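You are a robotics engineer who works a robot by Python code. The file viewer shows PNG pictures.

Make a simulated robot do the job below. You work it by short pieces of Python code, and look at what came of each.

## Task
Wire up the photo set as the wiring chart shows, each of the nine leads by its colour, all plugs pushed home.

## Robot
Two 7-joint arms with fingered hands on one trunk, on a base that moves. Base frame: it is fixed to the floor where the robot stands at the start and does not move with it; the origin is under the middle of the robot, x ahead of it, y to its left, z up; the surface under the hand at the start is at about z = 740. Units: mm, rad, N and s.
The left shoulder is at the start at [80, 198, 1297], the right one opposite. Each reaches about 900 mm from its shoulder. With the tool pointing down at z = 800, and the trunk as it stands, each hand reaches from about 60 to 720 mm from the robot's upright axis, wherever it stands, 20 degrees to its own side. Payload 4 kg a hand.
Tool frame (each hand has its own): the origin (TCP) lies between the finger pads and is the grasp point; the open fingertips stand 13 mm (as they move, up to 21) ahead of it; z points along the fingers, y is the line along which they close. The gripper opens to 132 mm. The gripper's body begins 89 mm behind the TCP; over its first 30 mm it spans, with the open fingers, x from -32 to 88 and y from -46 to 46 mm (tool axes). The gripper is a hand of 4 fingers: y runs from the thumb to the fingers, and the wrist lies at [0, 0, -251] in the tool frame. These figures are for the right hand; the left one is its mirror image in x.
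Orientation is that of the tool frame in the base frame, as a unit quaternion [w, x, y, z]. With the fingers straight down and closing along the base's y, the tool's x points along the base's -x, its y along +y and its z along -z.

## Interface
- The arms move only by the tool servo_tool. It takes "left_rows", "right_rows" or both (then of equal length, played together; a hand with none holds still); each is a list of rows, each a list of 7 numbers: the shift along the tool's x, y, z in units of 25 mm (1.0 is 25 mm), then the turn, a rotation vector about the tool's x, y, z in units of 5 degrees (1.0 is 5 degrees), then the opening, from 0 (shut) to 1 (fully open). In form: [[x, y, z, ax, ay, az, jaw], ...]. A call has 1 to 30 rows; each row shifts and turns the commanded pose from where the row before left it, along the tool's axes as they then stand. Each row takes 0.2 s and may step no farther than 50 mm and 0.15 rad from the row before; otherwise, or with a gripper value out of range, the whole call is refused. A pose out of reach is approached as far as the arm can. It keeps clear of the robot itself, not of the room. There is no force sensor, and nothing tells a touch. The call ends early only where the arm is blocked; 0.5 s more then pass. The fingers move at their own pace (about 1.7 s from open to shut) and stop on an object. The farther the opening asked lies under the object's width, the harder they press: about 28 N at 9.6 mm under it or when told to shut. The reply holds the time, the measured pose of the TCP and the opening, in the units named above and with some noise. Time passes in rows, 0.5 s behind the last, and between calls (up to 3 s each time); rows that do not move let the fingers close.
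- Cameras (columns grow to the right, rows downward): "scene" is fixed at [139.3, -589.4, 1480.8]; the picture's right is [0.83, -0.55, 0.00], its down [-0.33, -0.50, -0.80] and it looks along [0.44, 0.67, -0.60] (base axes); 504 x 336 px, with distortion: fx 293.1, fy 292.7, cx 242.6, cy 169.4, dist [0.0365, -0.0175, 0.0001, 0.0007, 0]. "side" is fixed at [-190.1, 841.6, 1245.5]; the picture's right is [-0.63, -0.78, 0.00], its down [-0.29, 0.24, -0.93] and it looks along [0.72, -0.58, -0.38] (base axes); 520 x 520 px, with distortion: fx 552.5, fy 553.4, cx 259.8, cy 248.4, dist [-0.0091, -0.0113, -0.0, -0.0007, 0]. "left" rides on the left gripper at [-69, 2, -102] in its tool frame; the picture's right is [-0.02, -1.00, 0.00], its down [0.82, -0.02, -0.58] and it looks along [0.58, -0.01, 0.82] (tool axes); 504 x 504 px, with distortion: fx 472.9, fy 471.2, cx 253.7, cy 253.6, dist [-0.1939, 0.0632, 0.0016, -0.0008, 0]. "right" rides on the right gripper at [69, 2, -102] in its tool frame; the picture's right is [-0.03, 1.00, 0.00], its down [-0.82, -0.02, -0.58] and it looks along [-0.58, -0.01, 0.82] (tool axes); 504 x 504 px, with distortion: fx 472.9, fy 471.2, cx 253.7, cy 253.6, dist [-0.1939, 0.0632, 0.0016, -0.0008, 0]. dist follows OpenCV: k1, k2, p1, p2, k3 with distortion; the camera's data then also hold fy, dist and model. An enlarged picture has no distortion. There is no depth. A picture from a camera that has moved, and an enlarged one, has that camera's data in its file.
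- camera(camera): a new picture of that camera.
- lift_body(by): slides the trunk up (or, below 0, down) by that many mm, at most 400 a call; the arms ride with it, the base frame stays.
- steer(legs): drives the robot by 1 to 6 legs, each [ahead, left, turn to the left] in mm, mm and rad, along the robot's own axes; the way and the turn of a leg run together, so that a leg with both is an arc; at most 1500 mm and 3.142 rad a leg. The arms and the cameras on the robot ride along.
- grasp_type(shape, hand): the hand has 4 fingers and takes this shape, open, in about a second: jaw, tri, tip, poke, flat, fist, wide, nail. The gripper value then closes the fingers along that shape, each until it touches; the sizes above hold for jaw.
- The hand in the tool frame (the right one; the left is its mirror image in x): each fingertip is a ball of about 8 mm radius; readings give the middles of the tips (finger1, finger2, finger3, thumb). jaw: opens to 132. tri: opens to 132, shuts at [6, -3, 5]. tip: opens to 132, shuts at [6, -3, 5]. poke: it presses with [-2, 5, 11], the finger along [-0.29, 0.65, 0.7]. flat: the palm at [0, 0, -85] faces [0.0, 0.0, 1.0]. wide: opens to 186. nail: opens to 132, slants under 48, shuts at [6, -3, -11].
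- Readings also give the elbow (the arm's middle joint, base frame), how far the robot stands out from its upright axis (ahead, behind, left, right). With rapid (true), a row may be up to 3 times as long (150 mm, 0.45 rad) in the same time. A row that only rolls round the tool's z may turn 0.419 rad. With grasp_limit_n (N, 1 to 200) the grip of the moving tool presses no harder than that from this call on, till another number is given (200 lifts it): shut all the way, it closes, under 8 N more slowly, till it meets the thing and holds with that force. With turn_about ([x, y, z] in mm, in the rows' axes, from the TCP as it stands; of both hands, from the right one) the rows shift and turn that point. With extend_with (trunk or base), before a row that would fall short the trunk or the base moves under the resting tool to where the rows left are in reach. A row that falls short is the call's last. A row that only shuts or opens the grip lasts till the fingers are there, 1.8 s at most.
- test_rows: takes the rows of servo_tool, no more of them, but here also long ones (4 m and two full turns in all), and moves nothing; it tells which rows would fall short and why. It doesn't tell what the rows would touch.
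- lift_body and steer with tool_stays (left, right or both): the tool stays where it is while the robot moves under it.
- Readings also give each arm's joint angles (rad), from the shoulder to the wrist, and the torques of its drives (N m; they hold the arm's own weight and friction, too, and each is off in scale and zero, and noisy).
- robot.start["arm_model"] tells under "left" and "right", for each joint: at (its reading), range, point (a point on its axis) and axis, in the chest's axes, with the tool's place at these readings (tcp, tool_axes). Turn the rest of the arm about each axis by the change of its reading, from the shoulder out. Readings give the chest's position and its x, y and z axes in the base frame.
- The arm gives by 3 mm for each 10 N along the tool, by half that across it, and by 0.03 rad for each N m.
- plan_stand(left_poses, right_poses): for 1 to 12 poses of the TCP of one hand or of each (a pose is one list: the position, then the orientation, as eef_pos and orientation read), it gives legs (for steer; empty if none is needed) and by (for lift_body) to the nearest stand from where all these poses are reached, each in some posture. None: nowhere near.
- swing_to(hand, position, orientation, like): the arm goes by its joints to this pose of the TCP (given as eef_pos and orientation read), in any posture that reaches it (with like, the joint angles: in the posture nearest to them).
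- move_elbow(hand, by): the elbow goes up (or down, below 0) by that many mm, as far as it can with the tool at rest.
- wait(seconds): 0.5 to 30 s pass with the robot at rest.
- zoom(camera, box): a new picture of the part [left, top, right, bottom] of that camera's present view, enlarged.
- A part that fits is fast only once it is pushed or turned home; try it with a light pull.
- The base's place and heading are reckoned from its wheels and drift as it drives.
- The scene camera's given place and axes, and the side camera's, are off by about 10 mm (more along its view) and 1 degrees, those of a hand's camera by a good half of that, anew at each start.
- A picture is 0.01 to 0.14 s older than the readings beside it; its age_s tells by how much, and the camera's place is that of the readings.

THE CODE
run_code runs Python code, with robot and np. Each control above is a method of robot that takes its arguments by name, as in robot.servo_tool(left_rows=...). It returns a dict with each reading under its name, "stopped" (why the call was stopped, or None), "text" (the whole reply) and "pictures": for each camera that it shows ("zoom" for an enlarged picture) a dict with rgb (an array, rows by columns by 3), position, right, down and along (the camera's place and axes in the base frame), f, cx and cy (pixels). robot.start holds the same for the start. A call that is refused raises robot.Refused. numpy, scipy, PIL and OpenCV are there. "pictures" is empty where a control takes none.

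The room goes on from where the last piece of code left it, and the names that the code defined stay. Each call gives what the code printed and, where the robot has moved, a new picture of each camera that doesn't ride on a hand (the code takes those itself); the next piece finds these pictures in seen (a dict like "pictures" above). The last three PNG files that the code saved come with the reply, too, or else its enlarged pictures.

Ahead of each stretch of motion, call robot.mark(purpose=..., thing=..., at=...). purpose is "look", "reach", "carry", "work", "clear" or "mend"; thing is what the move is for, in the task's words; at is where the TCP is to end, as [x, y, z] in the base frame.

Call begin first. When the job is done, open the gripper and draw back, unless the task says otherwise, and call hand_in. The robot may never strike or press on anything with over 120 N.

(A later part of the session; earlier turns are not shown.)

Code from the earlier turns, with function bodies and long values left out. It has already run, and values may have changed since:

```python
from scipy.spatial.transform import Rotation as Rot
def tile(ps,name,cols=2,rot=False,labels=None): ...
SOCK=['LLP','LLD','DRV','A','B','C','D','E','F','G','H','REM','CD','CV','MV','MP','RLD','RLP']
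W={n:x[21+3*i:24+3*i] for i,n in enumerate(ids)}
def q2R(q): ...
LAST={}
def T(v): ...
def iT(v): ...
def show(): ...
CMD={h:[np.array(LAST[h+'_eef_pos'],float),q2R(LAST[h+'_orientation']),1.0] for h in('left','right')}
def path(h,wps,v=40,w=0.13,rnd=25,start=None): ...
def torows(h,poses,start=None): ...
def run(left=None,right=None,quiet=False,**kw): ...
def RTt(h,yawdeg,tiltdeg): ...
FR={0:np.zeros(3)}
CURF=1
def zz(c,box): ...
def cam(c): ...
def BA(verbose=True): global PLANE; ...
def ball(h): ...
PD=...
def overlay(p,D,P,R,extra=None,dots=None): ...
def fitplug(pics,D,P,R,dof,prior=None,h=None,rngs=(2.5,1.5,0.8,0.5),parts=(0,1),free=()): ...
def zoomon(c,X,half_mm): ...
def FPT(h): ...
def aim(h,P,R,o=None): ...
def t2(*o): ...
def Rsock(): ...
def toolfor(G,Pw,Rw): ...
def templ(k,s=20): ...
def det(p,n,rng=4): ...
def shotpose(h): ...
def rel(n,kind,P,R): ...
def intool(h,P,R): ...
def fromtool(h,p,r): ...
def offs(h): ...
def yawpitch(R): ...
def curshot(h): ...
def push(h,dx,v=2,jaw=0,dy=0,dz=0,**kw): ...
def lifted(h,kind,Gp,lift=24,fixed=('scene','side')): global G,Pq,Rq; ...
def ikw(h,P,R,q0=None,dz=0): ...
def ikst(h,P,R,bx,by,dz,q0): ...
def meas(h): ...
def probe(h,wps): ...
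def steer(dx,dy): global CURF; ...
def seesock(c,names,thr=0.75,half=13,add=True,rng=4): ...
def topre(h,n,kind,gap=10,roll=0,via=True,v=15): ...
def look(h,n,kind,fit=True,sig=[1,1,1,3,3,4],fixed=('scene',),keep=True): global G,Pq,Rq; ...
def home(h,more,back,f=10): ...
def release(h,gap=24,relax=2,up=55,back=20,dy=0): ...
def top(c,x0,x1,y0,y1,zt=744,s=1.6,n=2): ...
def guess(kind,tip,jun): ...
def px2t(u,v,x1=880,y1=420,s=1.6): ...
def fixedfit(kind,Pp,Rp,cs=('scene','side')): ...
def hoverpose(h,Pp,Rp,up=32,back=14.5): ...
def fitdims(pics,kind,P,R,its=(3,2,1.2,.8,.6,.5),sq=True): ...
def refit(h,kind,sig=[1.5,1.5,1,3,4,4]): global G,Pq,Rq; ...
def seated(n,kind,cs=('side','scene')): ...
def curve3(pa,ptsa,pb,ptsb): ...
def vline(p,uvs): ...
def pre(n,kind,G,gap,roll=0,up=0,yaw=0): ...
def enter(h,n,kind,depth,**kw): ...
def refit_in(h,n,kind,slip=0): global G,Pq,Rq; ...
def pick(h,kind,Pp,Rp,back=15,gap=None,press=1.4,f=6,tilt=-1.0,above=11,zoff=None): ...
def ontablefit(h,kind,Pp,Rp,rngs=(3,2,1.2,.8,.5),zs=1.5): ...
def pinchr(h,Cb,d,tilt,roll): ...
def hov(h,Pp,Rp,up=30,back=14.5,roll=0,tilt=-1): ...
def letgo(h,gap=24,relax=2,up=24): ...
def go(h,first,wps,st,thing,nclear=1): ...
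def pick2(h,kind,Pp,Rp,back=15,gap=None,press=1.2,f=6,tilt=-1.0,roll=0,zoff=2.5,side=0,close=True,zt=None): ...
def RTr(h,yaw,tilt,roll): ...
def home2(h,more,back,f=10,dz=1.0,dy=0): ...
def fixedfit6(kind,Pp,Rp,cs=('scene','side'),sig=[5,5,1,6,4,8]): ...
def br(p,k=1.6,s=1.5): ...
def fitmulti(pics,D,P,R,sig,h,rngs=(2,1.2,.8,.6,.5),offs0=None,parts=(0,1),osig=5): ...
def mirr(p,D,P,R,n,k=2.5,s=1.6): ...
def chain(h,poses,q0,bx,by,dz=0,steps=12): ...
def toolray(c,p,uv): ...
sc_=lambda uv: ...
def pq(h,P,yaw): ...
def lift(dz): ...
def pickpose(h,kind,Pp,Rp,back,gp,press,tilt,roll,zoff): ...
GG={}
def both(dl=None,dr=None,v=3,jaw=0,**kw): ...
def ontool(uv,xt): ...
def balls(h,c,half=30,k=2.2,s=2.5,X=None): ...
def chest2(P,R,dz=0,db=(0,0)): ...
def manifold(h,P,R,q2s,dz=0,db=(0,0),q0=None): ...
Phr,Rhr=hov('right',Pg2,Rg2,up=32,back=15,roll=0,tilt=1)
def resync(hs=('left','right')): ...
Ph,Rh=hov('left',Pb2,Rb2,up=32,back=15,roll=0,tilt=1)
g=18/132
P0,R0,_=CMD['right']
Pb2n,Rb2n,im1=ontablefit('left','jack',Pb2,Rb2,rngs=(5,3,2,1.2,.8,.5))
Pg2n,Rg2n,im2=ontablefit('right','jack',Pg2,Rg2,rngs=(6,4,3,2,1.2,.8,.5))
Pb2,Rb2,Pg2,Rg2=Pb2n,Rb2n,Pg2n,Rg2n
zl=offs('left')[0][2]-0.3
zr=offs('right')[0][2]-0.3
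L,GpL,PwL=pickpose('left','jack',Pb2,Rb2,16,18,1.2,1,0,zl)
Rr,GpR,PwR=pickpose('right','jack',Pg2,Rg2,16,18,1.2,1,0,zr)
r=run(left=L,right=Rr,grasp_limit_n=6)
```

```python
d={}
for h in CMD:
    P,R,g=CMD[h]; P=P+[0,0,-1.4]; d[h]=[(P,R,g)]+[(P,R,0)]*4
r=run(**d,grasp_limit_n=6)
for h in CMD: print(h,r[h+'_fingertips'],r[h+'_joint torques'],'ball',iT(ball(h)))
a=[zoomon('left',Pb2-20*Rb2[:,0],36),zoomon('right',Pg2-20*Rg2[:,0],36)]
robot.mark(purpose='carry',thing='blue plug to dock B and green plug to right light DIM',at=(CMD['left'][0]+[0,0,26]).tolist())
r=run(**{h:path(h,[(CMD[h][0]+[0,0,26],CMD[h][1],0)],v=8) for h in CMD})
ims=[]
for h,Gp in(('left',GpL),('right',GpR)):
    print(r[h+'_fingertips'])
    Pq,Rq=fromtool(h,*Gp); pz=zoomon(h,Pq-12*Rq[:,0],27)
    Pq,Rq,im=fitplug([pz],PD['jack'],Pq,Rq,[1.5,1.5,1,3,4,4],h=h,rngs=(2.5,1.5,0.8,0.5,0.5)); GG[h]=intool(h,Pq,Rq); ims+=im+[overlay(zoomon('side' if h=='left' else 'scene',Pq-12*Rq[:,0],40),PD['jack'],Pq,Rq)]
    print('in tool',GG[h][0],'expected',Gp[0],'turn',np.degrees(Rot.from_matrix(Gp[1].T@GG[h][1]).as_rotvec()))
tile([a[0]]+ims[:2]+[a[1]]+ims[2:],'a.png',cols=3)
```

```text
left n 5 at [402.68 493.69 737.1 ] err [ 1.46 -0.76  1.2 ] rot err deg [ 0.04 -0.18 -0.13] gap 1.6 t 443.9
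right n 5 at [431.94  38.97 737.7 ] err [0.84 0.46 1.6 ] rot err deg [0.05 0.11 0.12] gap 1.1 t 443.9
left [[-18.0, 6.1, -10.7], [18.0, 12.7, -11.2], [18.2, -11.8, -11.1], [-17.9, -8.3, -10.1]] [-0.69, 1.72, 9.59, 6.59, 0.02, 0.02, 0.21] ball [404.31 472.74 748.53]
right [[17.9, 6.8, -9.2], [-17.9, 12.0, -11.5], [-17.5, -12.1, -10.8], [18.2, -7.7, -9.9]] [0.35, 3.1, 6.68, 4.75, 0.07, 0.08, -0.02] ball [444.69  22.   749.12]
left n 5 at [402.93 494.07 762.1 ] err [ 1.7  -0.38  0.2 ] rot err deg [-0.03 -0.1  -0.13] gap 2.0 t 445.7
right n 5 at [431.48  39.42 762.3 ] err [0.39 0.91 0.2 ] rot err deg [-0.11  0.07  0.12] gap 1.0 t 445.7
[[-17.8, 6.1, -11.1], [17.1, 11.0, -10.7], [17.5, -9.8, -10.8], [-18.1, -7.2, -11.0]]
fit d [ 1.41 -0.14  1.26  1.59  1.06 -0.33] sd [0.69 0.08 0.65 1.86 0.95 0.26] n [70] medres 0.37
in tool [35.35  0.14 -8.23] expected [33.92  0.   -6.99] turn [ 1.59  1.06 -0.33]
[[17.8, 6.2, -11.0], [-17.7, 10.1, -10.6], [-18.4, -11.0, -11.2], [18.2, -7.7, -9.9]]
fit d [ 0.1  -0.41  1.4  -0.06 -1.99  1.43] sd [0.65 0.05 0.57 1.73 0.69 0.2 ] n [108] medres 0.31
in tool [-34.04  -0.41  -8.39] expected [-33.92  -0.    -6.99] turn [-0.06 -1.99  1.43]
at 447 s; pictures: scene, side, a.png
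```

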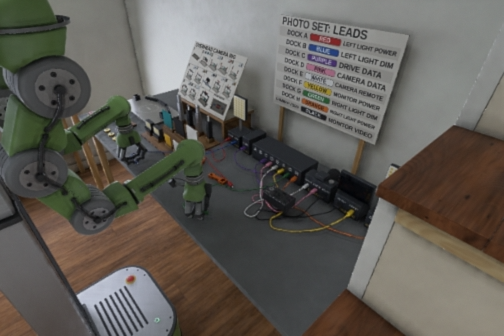

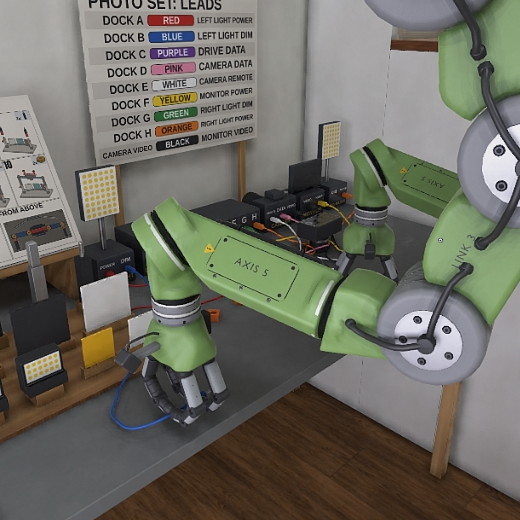

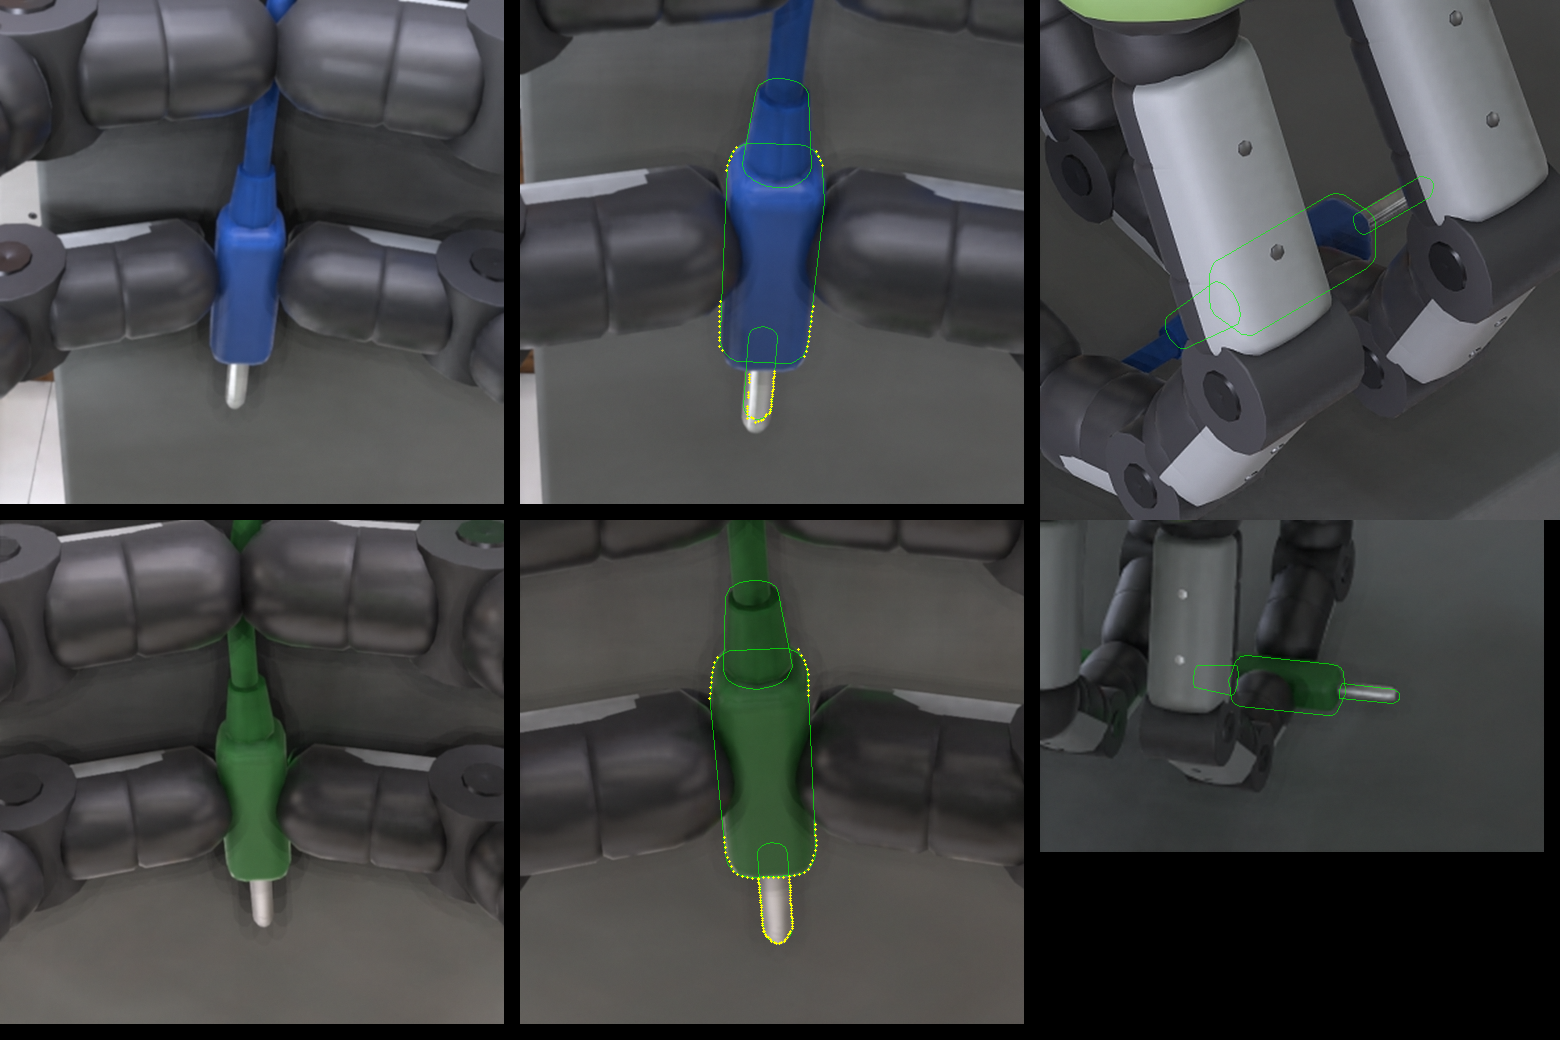

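```python
PL,RL_,_=CMD['left']; PR,RR_,_=CMD['right']
L=path('left',[(PL+T([8,-15,50]),RTt('left',-78,1),0,25),(T([445,390,875]),RTt('left',-35,1),0,30)])
Rr=path('right',[(PR+T([0,-15,45]),RTt('right',-50,1),0,25),(T([425,-55,855]),RTt('right',-40,1),0,25)])
print(robot.test_rows(left_rows=torows('left',L))['text'][:200]); print(robot.test_rows(right_rows=torows('right',Rr))['text'][:200])
robot.mark(purpose='carry',thing='blue plug to dock B and green plug to right light DIM',at=T([632,256,875]).tolist())
r=run(left=L,right=Rr); print(r['text'].count('out of reach'),r['left_fingertips'],r['right_fingertips']); show()
tile([zz('side',[60,200,420,470]),zz('scene',[140,130,380,290])],'a.png')
```

```text
every row is in reach
left fingertips at the last pose, as now bent (base frame): [[382.0, 439.0, 885.0], [411.0, 417.0, 886.0], [421.0, 436.0, 886.0], [389.0, 451.0, 885.0]]
every row is in reach
right fingertips at the last pose, as now bent (base frame): [[417.0, 7.0, 865.0], [449.0, -10.0, 866.0], [438.0, -27.0, 866.0], [410.0, -5.0, 864.0]]
left n 10 at [445.24 389.18 874.  ] err [ 0.24 -0.82 -1.  ] rot err deg [-0.04 -0.17  0.09] gap 2.0 t 452.8
right n 10 at [426.4  -54.58 856.2 ] err [1.4  0.42 1.2 ] rot err deg [-0.23 -0.11  0.08] gap 1.0 t 452.8
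0 [[-17.8, 6.1, -11.1], [17.1, 11.0, -10.7], [17.5, -9.8, -10.8], [-18.1, -7.2, -11.0]] [[17.8, 6.2, -11.0], [-17.7, 10.1, -10.6], [-18.4, -11.0, -11.2], [18.2, -7.7, -9.9]]
left [445.24 389.18 874.  ] x [ 0.82 -0.57  0.02] z [ 0.02 -0.01 -1.  ] gap 2.0 q [-0.1  -0.71  1.22  1.45  1.02 -2.53 -1.08]
right [426.4  -54.58 856.2 ] x [-0.77  0.64 -0.02] z [ 0.02 -0.02 -1.  ] gap 1.0 q [ 0.27 -0.69  1.08  1.56  2.14  2.5   1.01]
t 452.8 stopped None base [34.4, 226.7, 0.115] chest [39.5, 227.1, 1300.2]
at 453 s; pictures: scene, side, a.png
```

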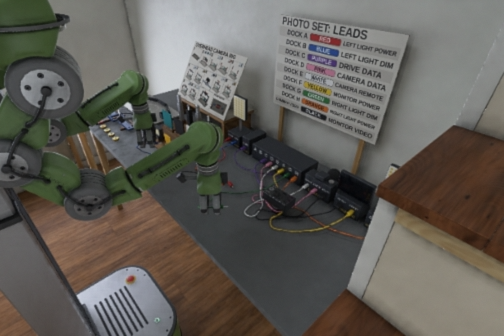

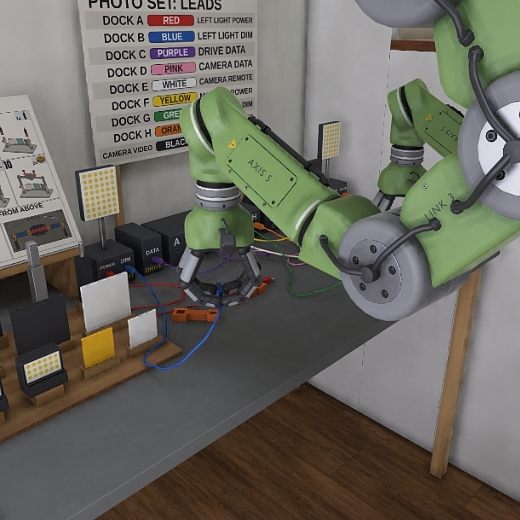

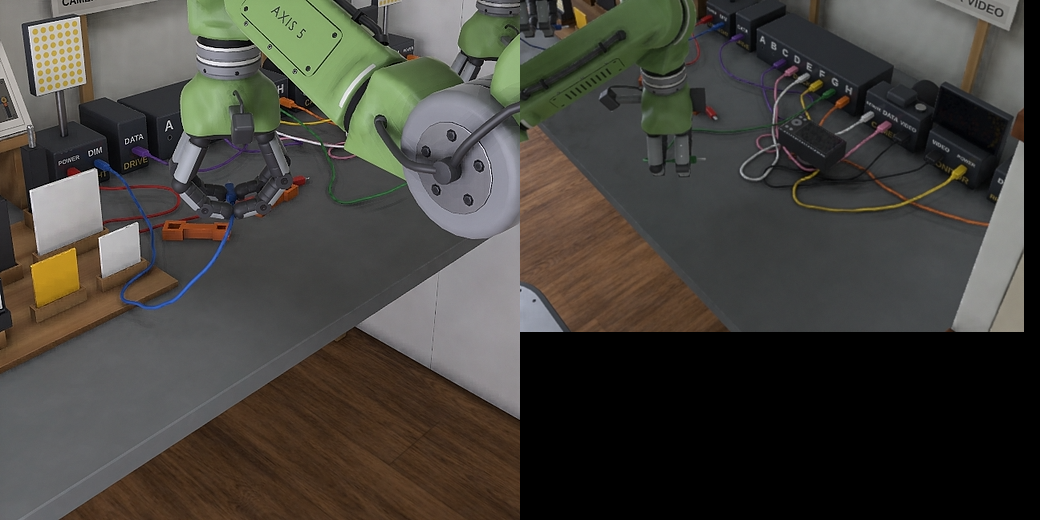

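```python
r=steer(184,-132); show(); print(r['left_fingertips'],r['right_fingertips'])
seesock('left',SOCK,rng=8); seesock('right',SOCK,rng=8)
tile([zz('side',[60,200,420,470]),zz('scene',[140,130,380,290]),cam('left'),cam('right')],'a.png')
```

```text
base [247.2   92.14] heading 0.107 stopped None err [array([-2.6 , -2.38, -2.1 ]), array([ 1.61, -1.27,  0.4 ])]
left [632.24 255.   872.9 ] x [ 0.82 -0.58  0.02] z [ 0.01 -0.01 -1.  ] gap 2.0 q [-0.1  -0.72  1.24  1.45  1.03 -2.55 -1.06]
right [ 612.9  -188.71  855.4 ] x [-0.76  0.65 -0.02] z [ 0.01 -0.01 -1.  ] gap 1.0 q [ 0.27 -0.68  1.07  1.58  2.11  2.55  0.98]
t 456.0 stopped None base [235.8, 118.3, 0.107] chest [241.4, 115.9, 1294.1]
[[-17.8, 6.1, -11.1], [17.1, 11.0, -10.7], [17.5, -9.8, -10.8], [-18.1, -7.2, -11.0]] [[17.8, 6.2, -11.0], [-17.7, 10.1, -10.6], [-18.4, -11.0, -11.2], [18.2, -7.7, -9.9]]
left sockets score(dy,dz): DRV:- A:0.96(-2.5,0.1) B:0.97(-2.0,0.1) C:- D:- E:- F:- G:- H:-
right sockets score(dy,dz): CV:- MV:- MP:- RLD:0.96(2.3,2.1)
at 456 s; pictures: scene, side, a.png
```

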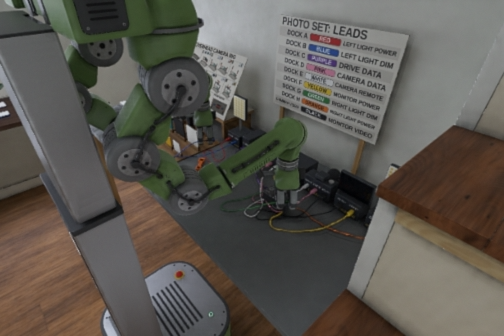

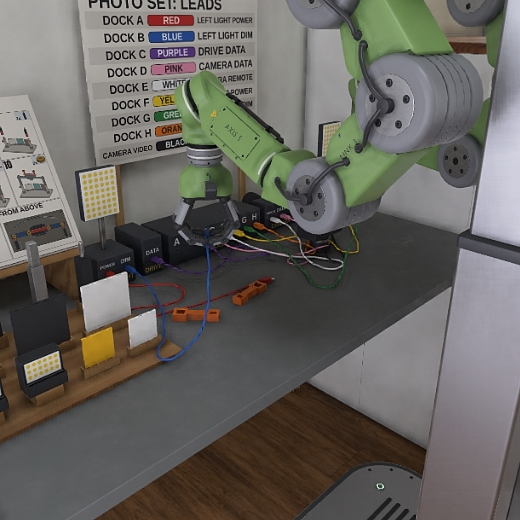

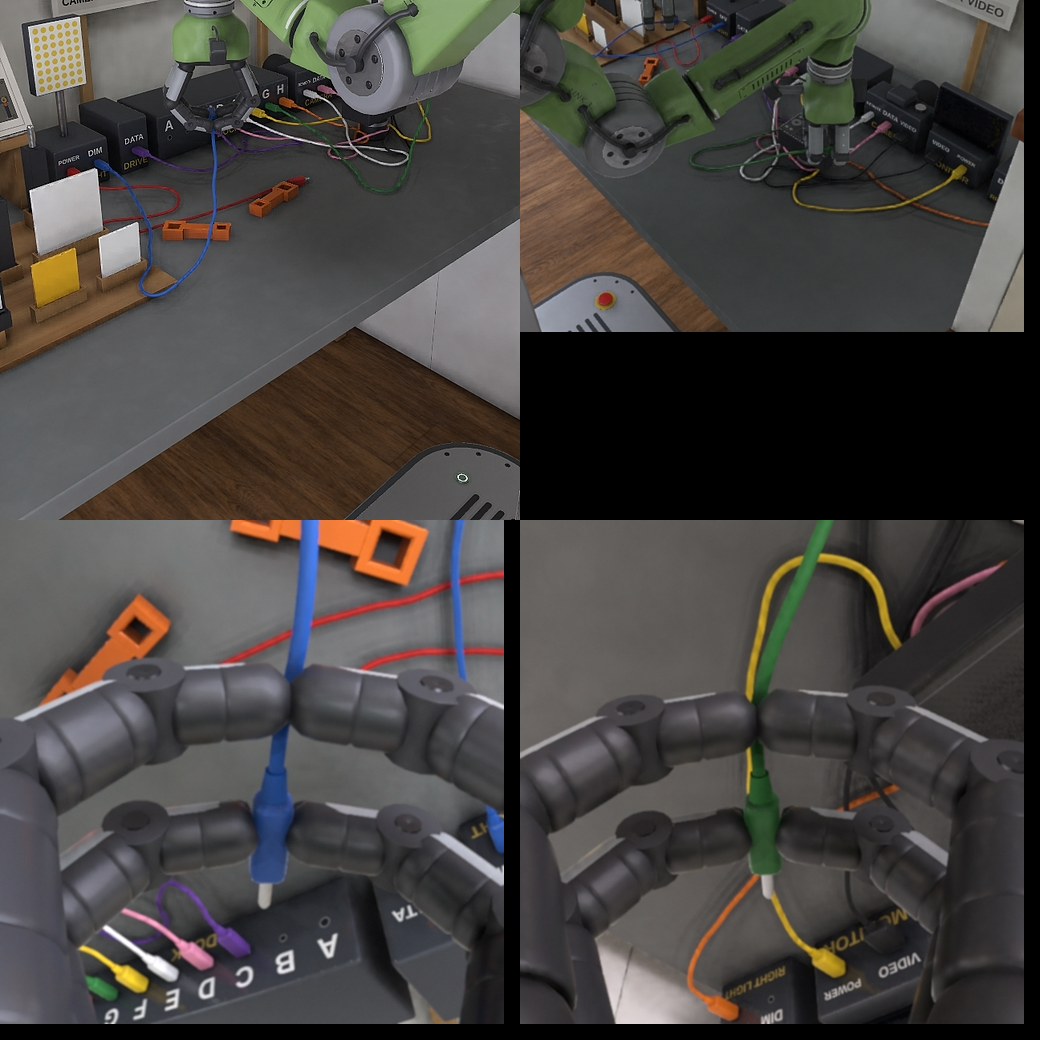

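```python
BA(False); print(FR[CURF])
PL,RL_=aim('left',*pre('B','jack',GG['left'],20,roll=-9)); PR,RR_=aim('right',*pre('RLD','jack',GG['right'],20,roll=-7)); print(iT(PL),iT(PR))
L=path('left',[(T([680,190,925]),RTt('left',-25,1),0,25),(PL+T([-10,0,120]),RL_,0,25),(PL+T([-10,0,15]),RL_,0,22),(PL,RL_,0,8)])
Rr=path('right',[(T([630,-290,845]),RTt('right',-35,1),0,25),(T([695,-375,810]),RTr('right',-12,1,-5),0,22),(PR+T([-12,0,6]),RR_,0,15),(PR,RR_,0,7)])
print(robot.test_rows(left_rows=torows('left',L))['text'][:200]); print(robot.test_rows(right_rows=torows('right',Rr))['text'][:200]); print(len(L),len(Rr))
```

```text
[ 0.01  2.6  -0.  ]
[763.23 144.2  768.83] [ 759.41 -378.81  767.92]
every row is in reach
left fingertips at the last pose, as now bent (base frame): [[724.0, 219.0, 779.0], [760.0, 218.0, 781.0], [758.0, 239.0, 777.0], [722.0, 232.0, 776.0]]
every row is in reach
right fingertips at the last pose, as now bent (base frame): [[778.0, -290.0, 780.0], [814.0, -283.0, 779.0], [816.0, -303.0, 781.0], [779.0, -304.0, 780.0]]
17 18
at 456 s; pictures: scene, side
```

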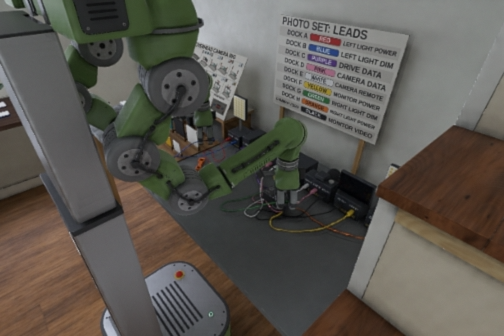

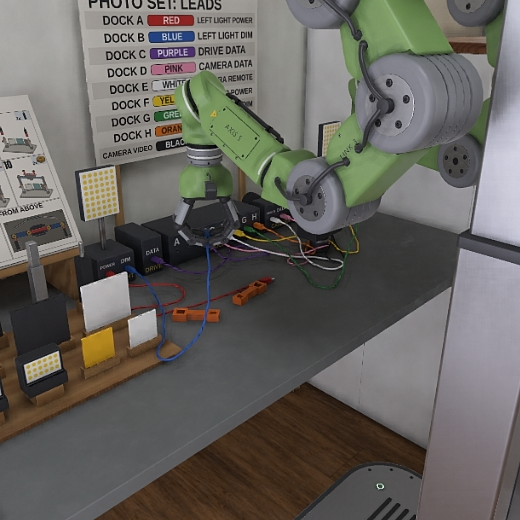

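```python
L1=path('left',[(T([680,190,925]),RTt('left',-25,1),0,22),(PL+T([-10,0,110]),RL_,0,20)])
R1=path('right',[(T([630,-290,845]),RTt('right',-35,1),0,25),(T([695,-372,808]),RTr('right',-12,1,-5),0,22)])
robot.mark(purpose='carry',thing='blue plug to dock B and green plug to right light DIM',at=PL.tolist())
r=run(left=L1,right=R1); print(r['text'].count('out of reach'),r['left_fingertips'],r['right_fingertips']); show()
tile([zz('side',[60,200,420,470]),zz('scene',[200,150,380,270]),cam('left'),cam('right')],'a.png')
```

```text
left n 11 at [750.57 142.36 878.7 ] err [-2.66 -1.84 -0.13] rot err deg [ 0.28 -0.15  0.2 ] gap 2.0 t 458.8
right n 11 at [ 694.8  -373.74  809.4 ] err [-0.2  -1.74  1.4 ] rot err deg [0.01 0.07 0.36] gap 0.8 t 458.8
0 [[-17.8, 6.1, -11.1], [17.1, 11.0, -10.7], [17.5, -9.8, -10.8], [-18.1, -7.2, -11.0]] [[17.8, 6.2, -11.0], [-17.7, 10.1, -10.6], [-18.4, -11.0, -11.2], [18.2, -7.7, -9.9]]
left [750.57 142.36 878.7 ] x [1.   0.01 0.04] z [ 0.04 -0.18 -0.98] gap 2.0 q [-0.24 -0.24  1.23  0.89  0.98 -2.24 -0.48]
right [ 694.8  -373.74  809.4 ] x [-0.98  0.2  -0.02] z [-0.   -0.09 -1.  ] gap 0.8 q [ 0.59 -0.06  0.83  1.02  2.31  2.16  0.42]
t 458.8 stopped None base [235.7, 118.4, 0.107] chest [241.6, 115.8, 1294.2]
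at 459 s; pictures: scene, side, a.png
```

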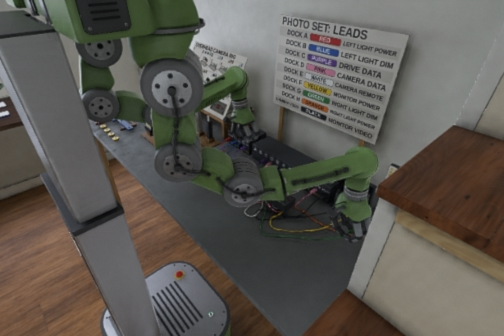

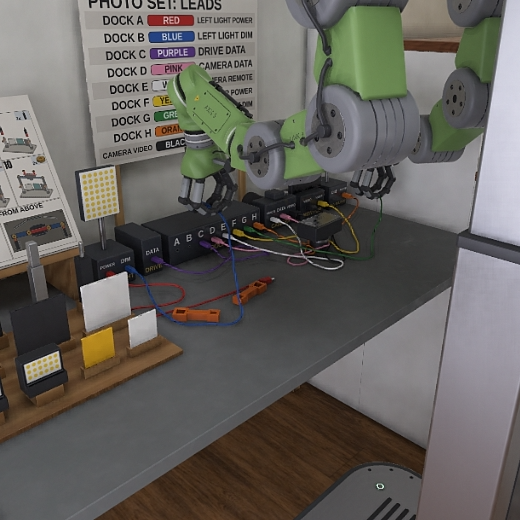

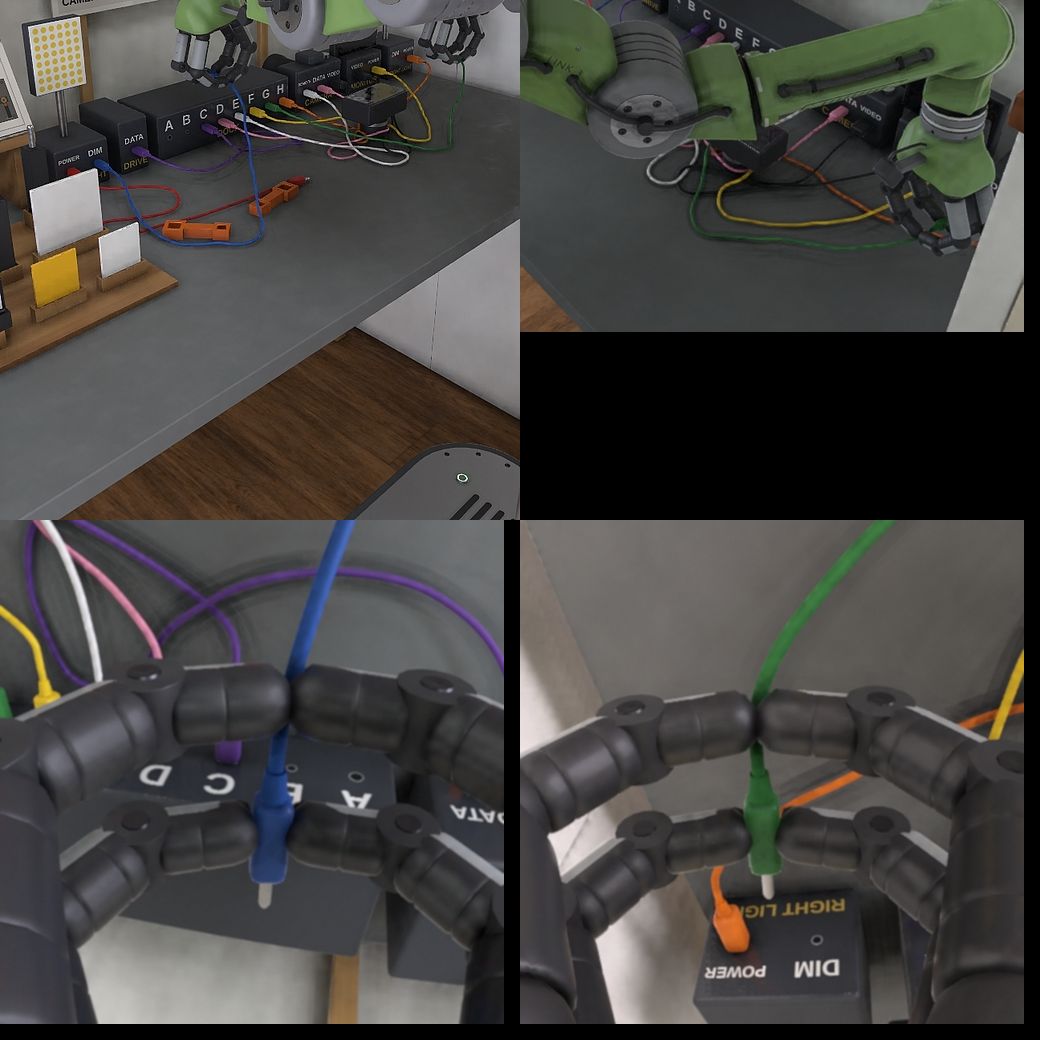

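```python
seesock('left',SOCK); seesock('right',SOCK); BA(False)
PL,RL_=aim('left',*pre('B','jack',GG['left'],17,roll=-9)); PR,RR_=aim('right',*pre('RLD','jack',GG['right'],17,roll=-7)); print(iT(PL),iT(PR))
L=path('left',[(PL+T([-12,0,15]),RL_,0,22),(PL+T([-5,0,1]),RL_,0,10),(PL,RL_,0,5)])
Rr=path('right',[(PR+T([-14,0,6]),RR_,0,15),(PR,RR_,0,7)])
r=run(left=L,right=Rr); print(r['text'].count('out of reach'),r['left_fingertips'],r['right_fingertips'])
out=[]
for h,n in(('left','B'),('right','RLD')):
    seesock(h,SOCK); BA(False)
    Pq,Rq=fromtool(h,*GG[h]); pz=zoomon(h,Pq-8*Rq[:,0],27)
    Pq,Rq,ims=fitplug([pz],PD['jack'],Pq,Rq,[1.5,1,1,3,3,4],h=h,rngs=(2,1.5,0.8,0.5,0.5)); rel(n,'jack',Pq,Rq); print('in tool',intool(h,Pq,Rq)[0],'was',GG[h][0]); GG[h]=intool(h,Pq,Rq)
    out+=ims+[overlay(zoomon(h,Pq+14*Rq[:,0],24),PD['jack'],Pq,Rq,[W[n]]),overlay(zoomon('side',Pq+2*Rq[:,0],35),PD['jack'],Pq,Rq,[W[n]])]
tile(out,'a.png',cols=3)
```

```text
left sockets score(dy,dz): DRV:- A:0.96(-2.5,2.9) B:0.97(-2.2,2.7) C:- D:- E:- F:-
right sockets score(dy,dz): MP:- RLD:0.96(-1.2,-0.6) RLP:-
[768.44 142.61 767.86] [ 764.71 -379.5   767.01]
left n 9 at [767.3  139.94 767.8 ] err [-1.14 -2.68 -0.06] rot err deg [-0.25 -0.06  0.1 ] gap 2.0 t 466.6
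right n 9 at [ 765.44 -380.81  769.6 ] err [ 0.73 -1.3   2.59] rot err deg [-0.23  0.11  0.18] gap 0.8 t 466.6
0 [[-17.8, 6.1, -11.1], [17.1, 11.0, -10.7], [17.5, -9.8, -10.8], [-18.1, -7.2, -11.0]] [[17.8, 6.2, -11.0], [-17.7, 10.1, -10.6], [-18.4, -11.0, -11.2], [18.2, -7.7, -9.9]]
left sockets score(dy,dz): A:0.92(-1.2,2.0) B:0.93(-0.9,2.2) C:- D:-
fit d [ 0.09 -0.07  1.15 -0.86 -2.47 -0.44] sd [0.68 0.06 0.55 1.58 0.67 0.28] n [81] medres 0.29
tip rel B [-16.52  -0.66   1.07] face rel [-30.51  -0.64   0.47] yaw -0.1 nosedown -2.4 roll -10.4
in tool [35.48  0.25 -9.37] was [35.35  0.14 -8.23]
right sockets score(dy,dz): MP:- RLD:0.93(0.6,0.3) RLP:-
fit d [-0.54 -0.    0.59 -0.14 -0.21  0.23] sd [0.6  0.06 0.58 1.72 0.69 0.21] n [102] medres 0.28
tip rel RLD [-17.33  -0.08   1.01] face rel [-31.33  -0.11   0.98] yaw 0.1 nosedown -0.1 roll -7.4
in tool [-33.49  -0.42  -8.97] was [-34.04  -0.41  -8.39]
at 467 s; pictures: scene, side, a.png
```

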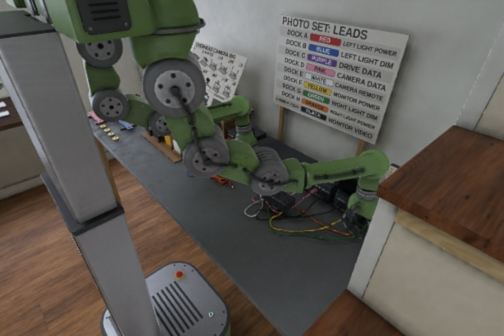

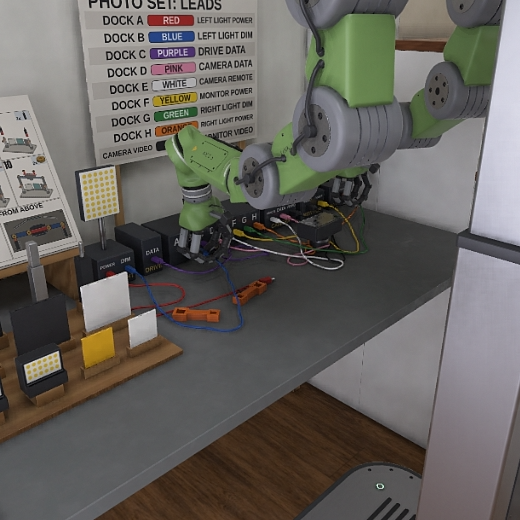

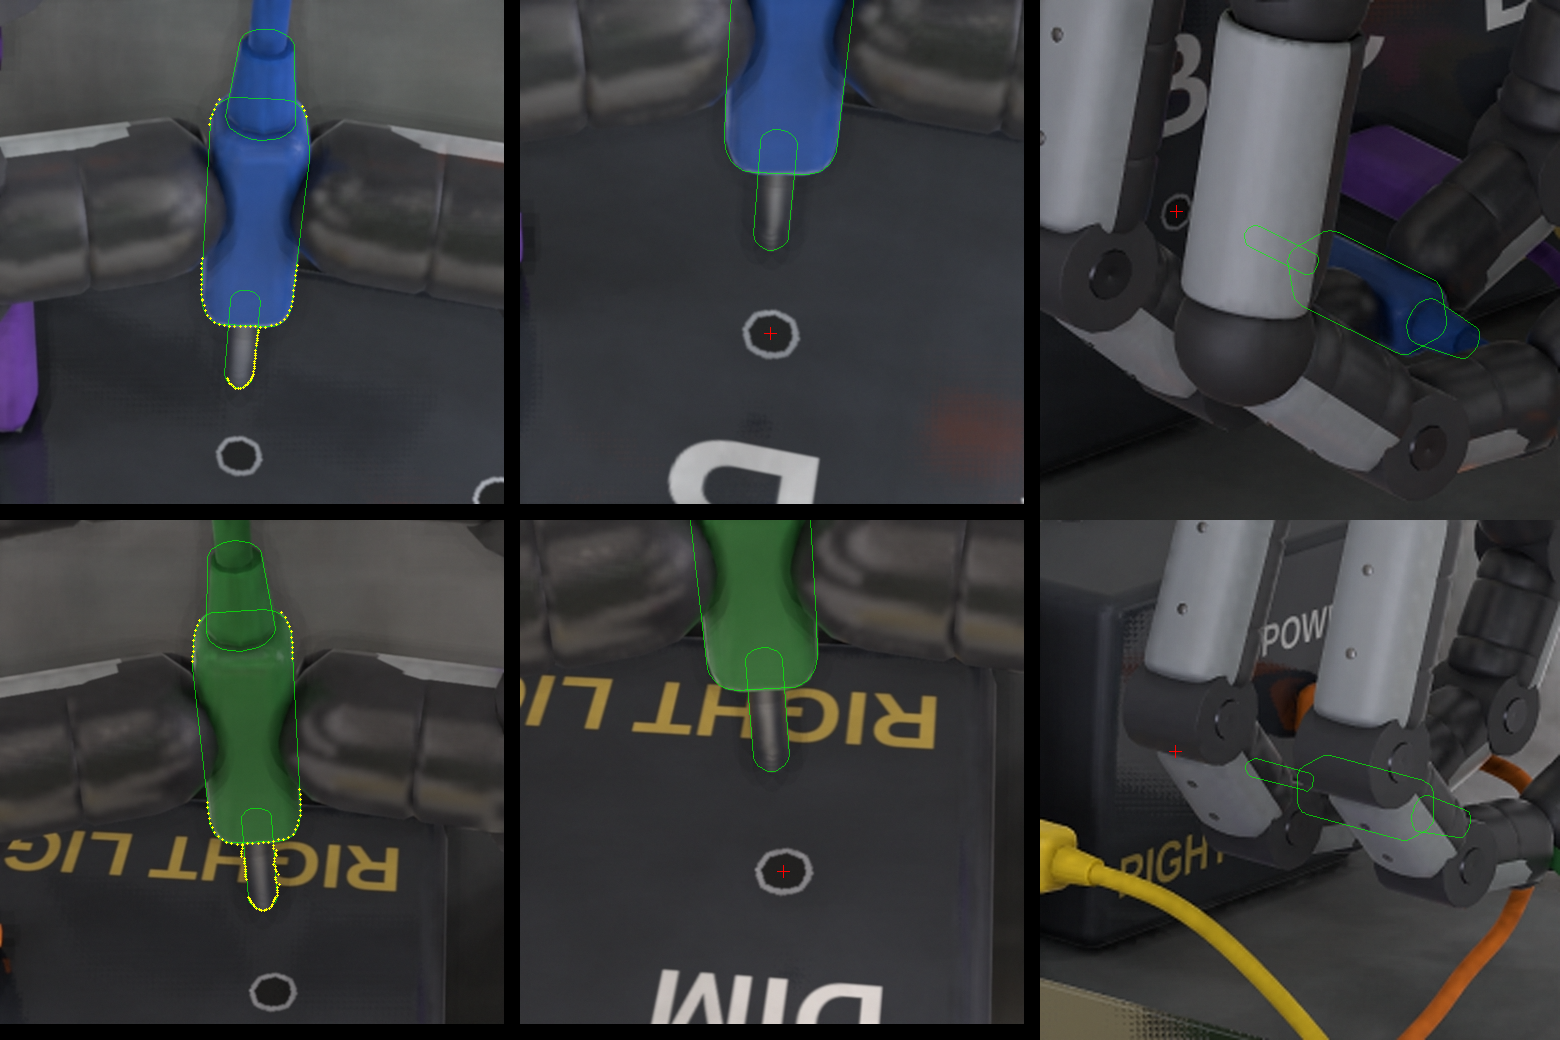

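```python
out=[]
for h,n in(('left','B'),('right','RLD')):
    Pq,Rq=fromtool(h,*GG[h]); p=zoomon(h,W[n]+2*Rsock()[:,0],24)
    out+=[br(p,3,1.6),mirr(p,PD['jack'],Pq,Rq,n,3,1.6)]
tile(out,'a.png',cols=2)
```

```text
at 467 s; pictures: a.png
```

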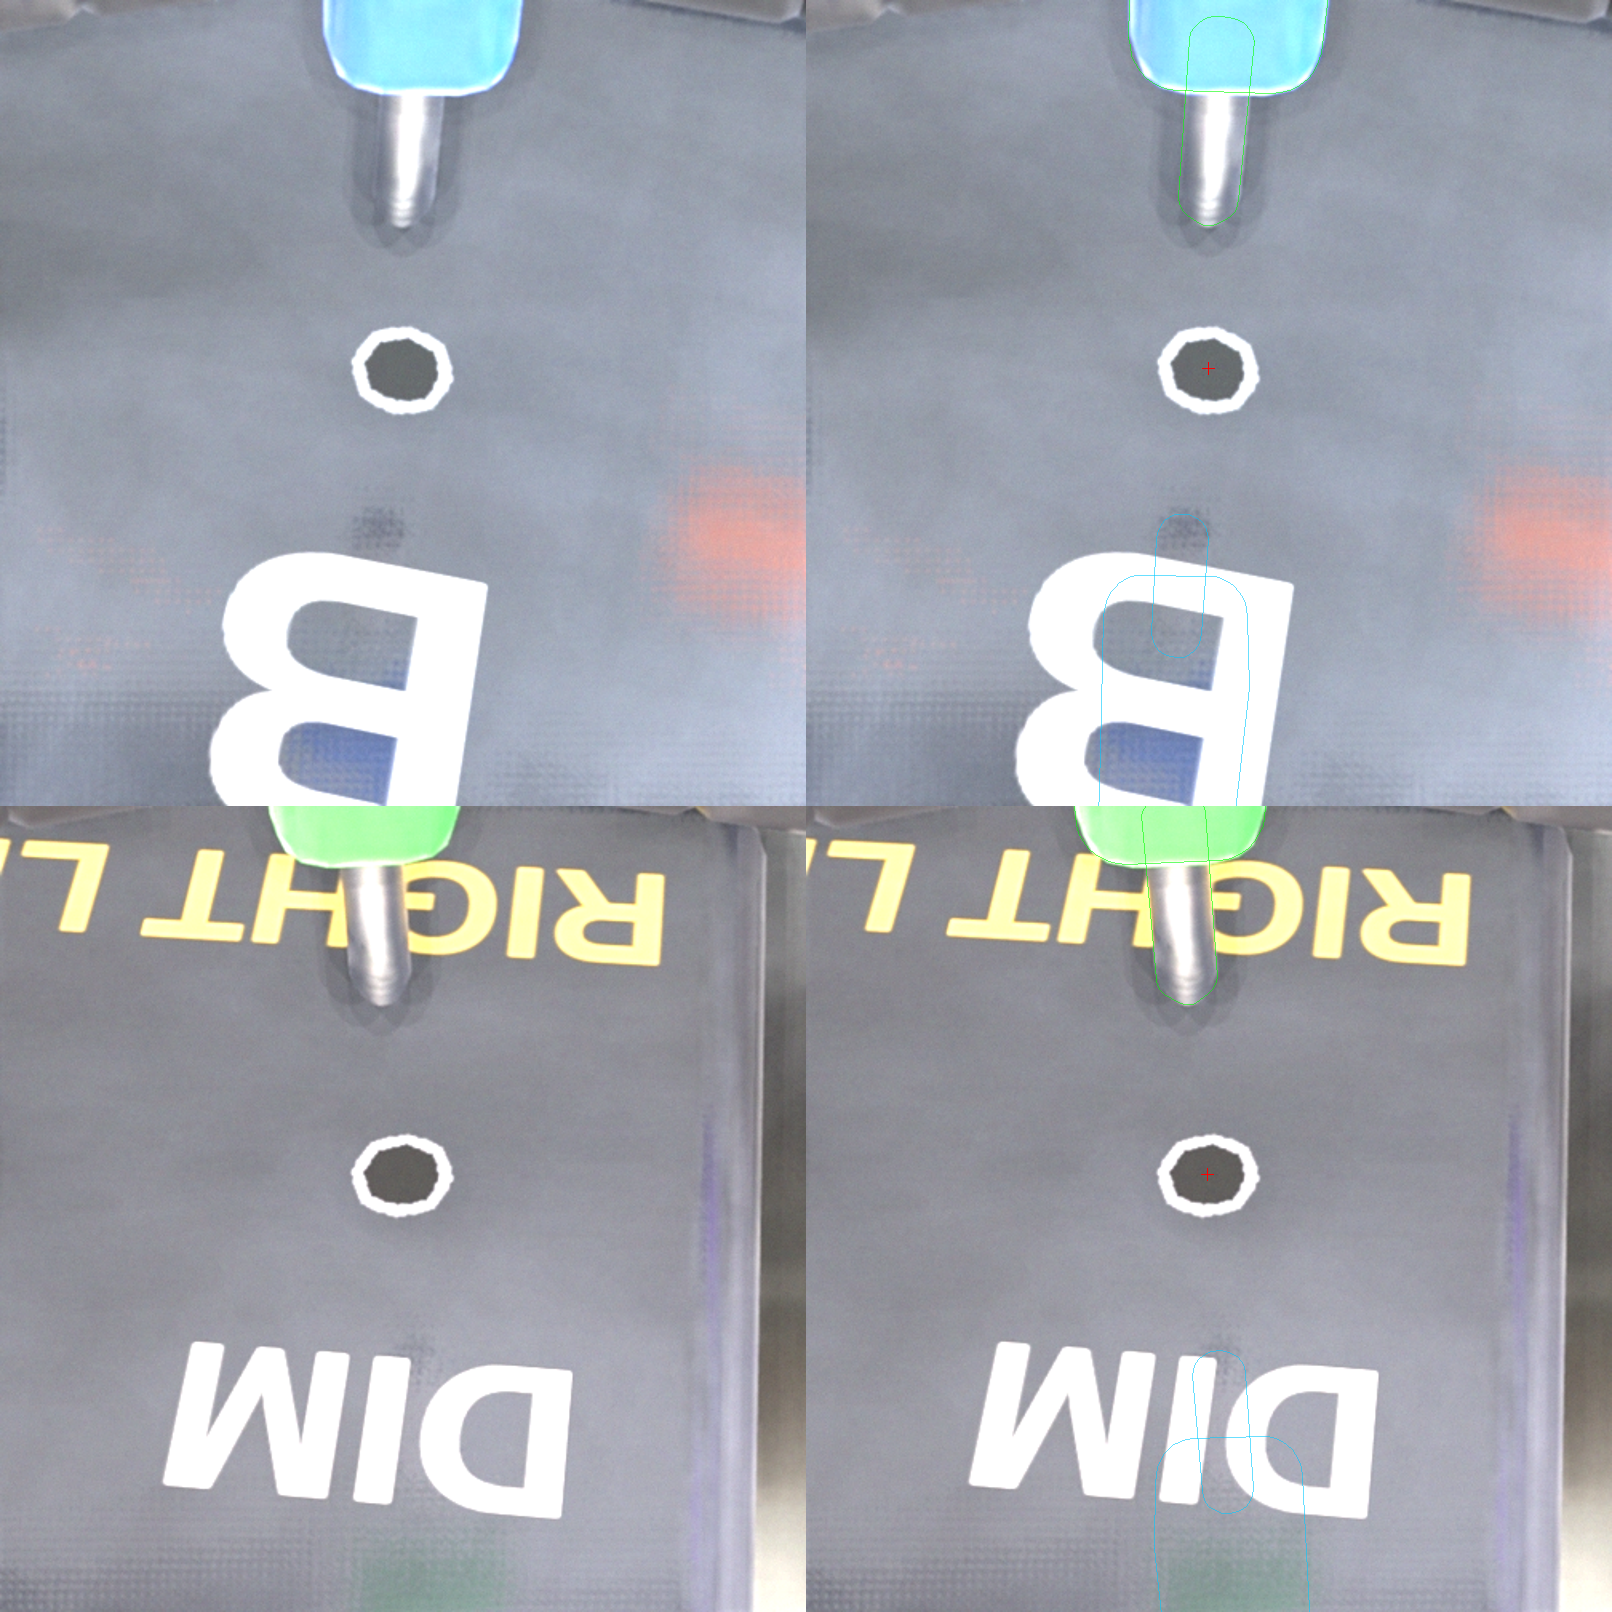

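```python
d={}
for h,n,ro in(('left','B',-9.5),('right','RLD',-7.4)):
    P1,R1_=aim(h,*pre(n,'jack',GG[h],2.5,roll=ro)); P1=P1+[0,0,0.6]; d[h]=path(h,[(P1-6*Rsock()[:,0],R1_,0,4),(P1,R1_,0,3)])
robot.mark(purpose='work',thing='blue plug into dock B and green plug into right light DIM',at=pre('B','jack',GG['left'],-14,roll=-9.5)[0].tolist())
r=run(**d); print(r['left_fingertips'],r['right_fingertips'])
out=[]
for h,n in(('left','B'),('right','RLD')):
    seesock(h,SOCK,add=False)
    Pq,Rq=fromtool(h,*GG[h]); rel(n,'jack',Pq,Rq); p=zoomon(h,W[n],12)
    out+=[br(p,3,1.3),mirr(p,PD['jack'],Pq,Rq,n,3,1.3),br(zoomon(h,Pq-10*Rq[:,0],45),1.6,1.3)]
tile(out,'a.png',cols=3)
```

```text
left n 6 at [781.1  140.95 766.8 ] err [-0.94 -2.34 -2.66] rot err deg [-0.11 -0.18  0.49] gap 2.0 t 468.8
right n 6 at [ 780.48 -382.24  768.5 ] err [ 0.95 -2.85  1.79] rot err deg [-0.21 -0.01  0.29] gap 0.8 t 468.8
[[-17.8, 6.1, -11.1], [17.1, 11.0, -10.7], [17.5, -9.8, -10.8], [-18.1, -7.2, -11.0]] [[17.8, 6.2, -11.0], [-17.7, 10.1, -10.6], [-18.4, -11.0, -11.2], [18.2, -7.7, -9.9]]
left sockets score(dy,dz): A:0.88(-0.6,0.5) B:0.85(-0.2,0.5) C:- D:-
tip rel B [-1.62 -0.07 -0.93] face rel [-15.62  -0.17  -0.96] yaw 0.4 nosedown -0.1 roll -9.4
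right sockets score(dy,dz): MP:- RLD:0.80(-1.3,0.2) RLP:-
tip rel RLD [-2.14 -1.07  0.03] face rel [-16.14  -1.1   -0.  ] yaw 0.1 nosedown -0.1 roll -7.4
at 469 s; pictures: scene, side, a.png
```

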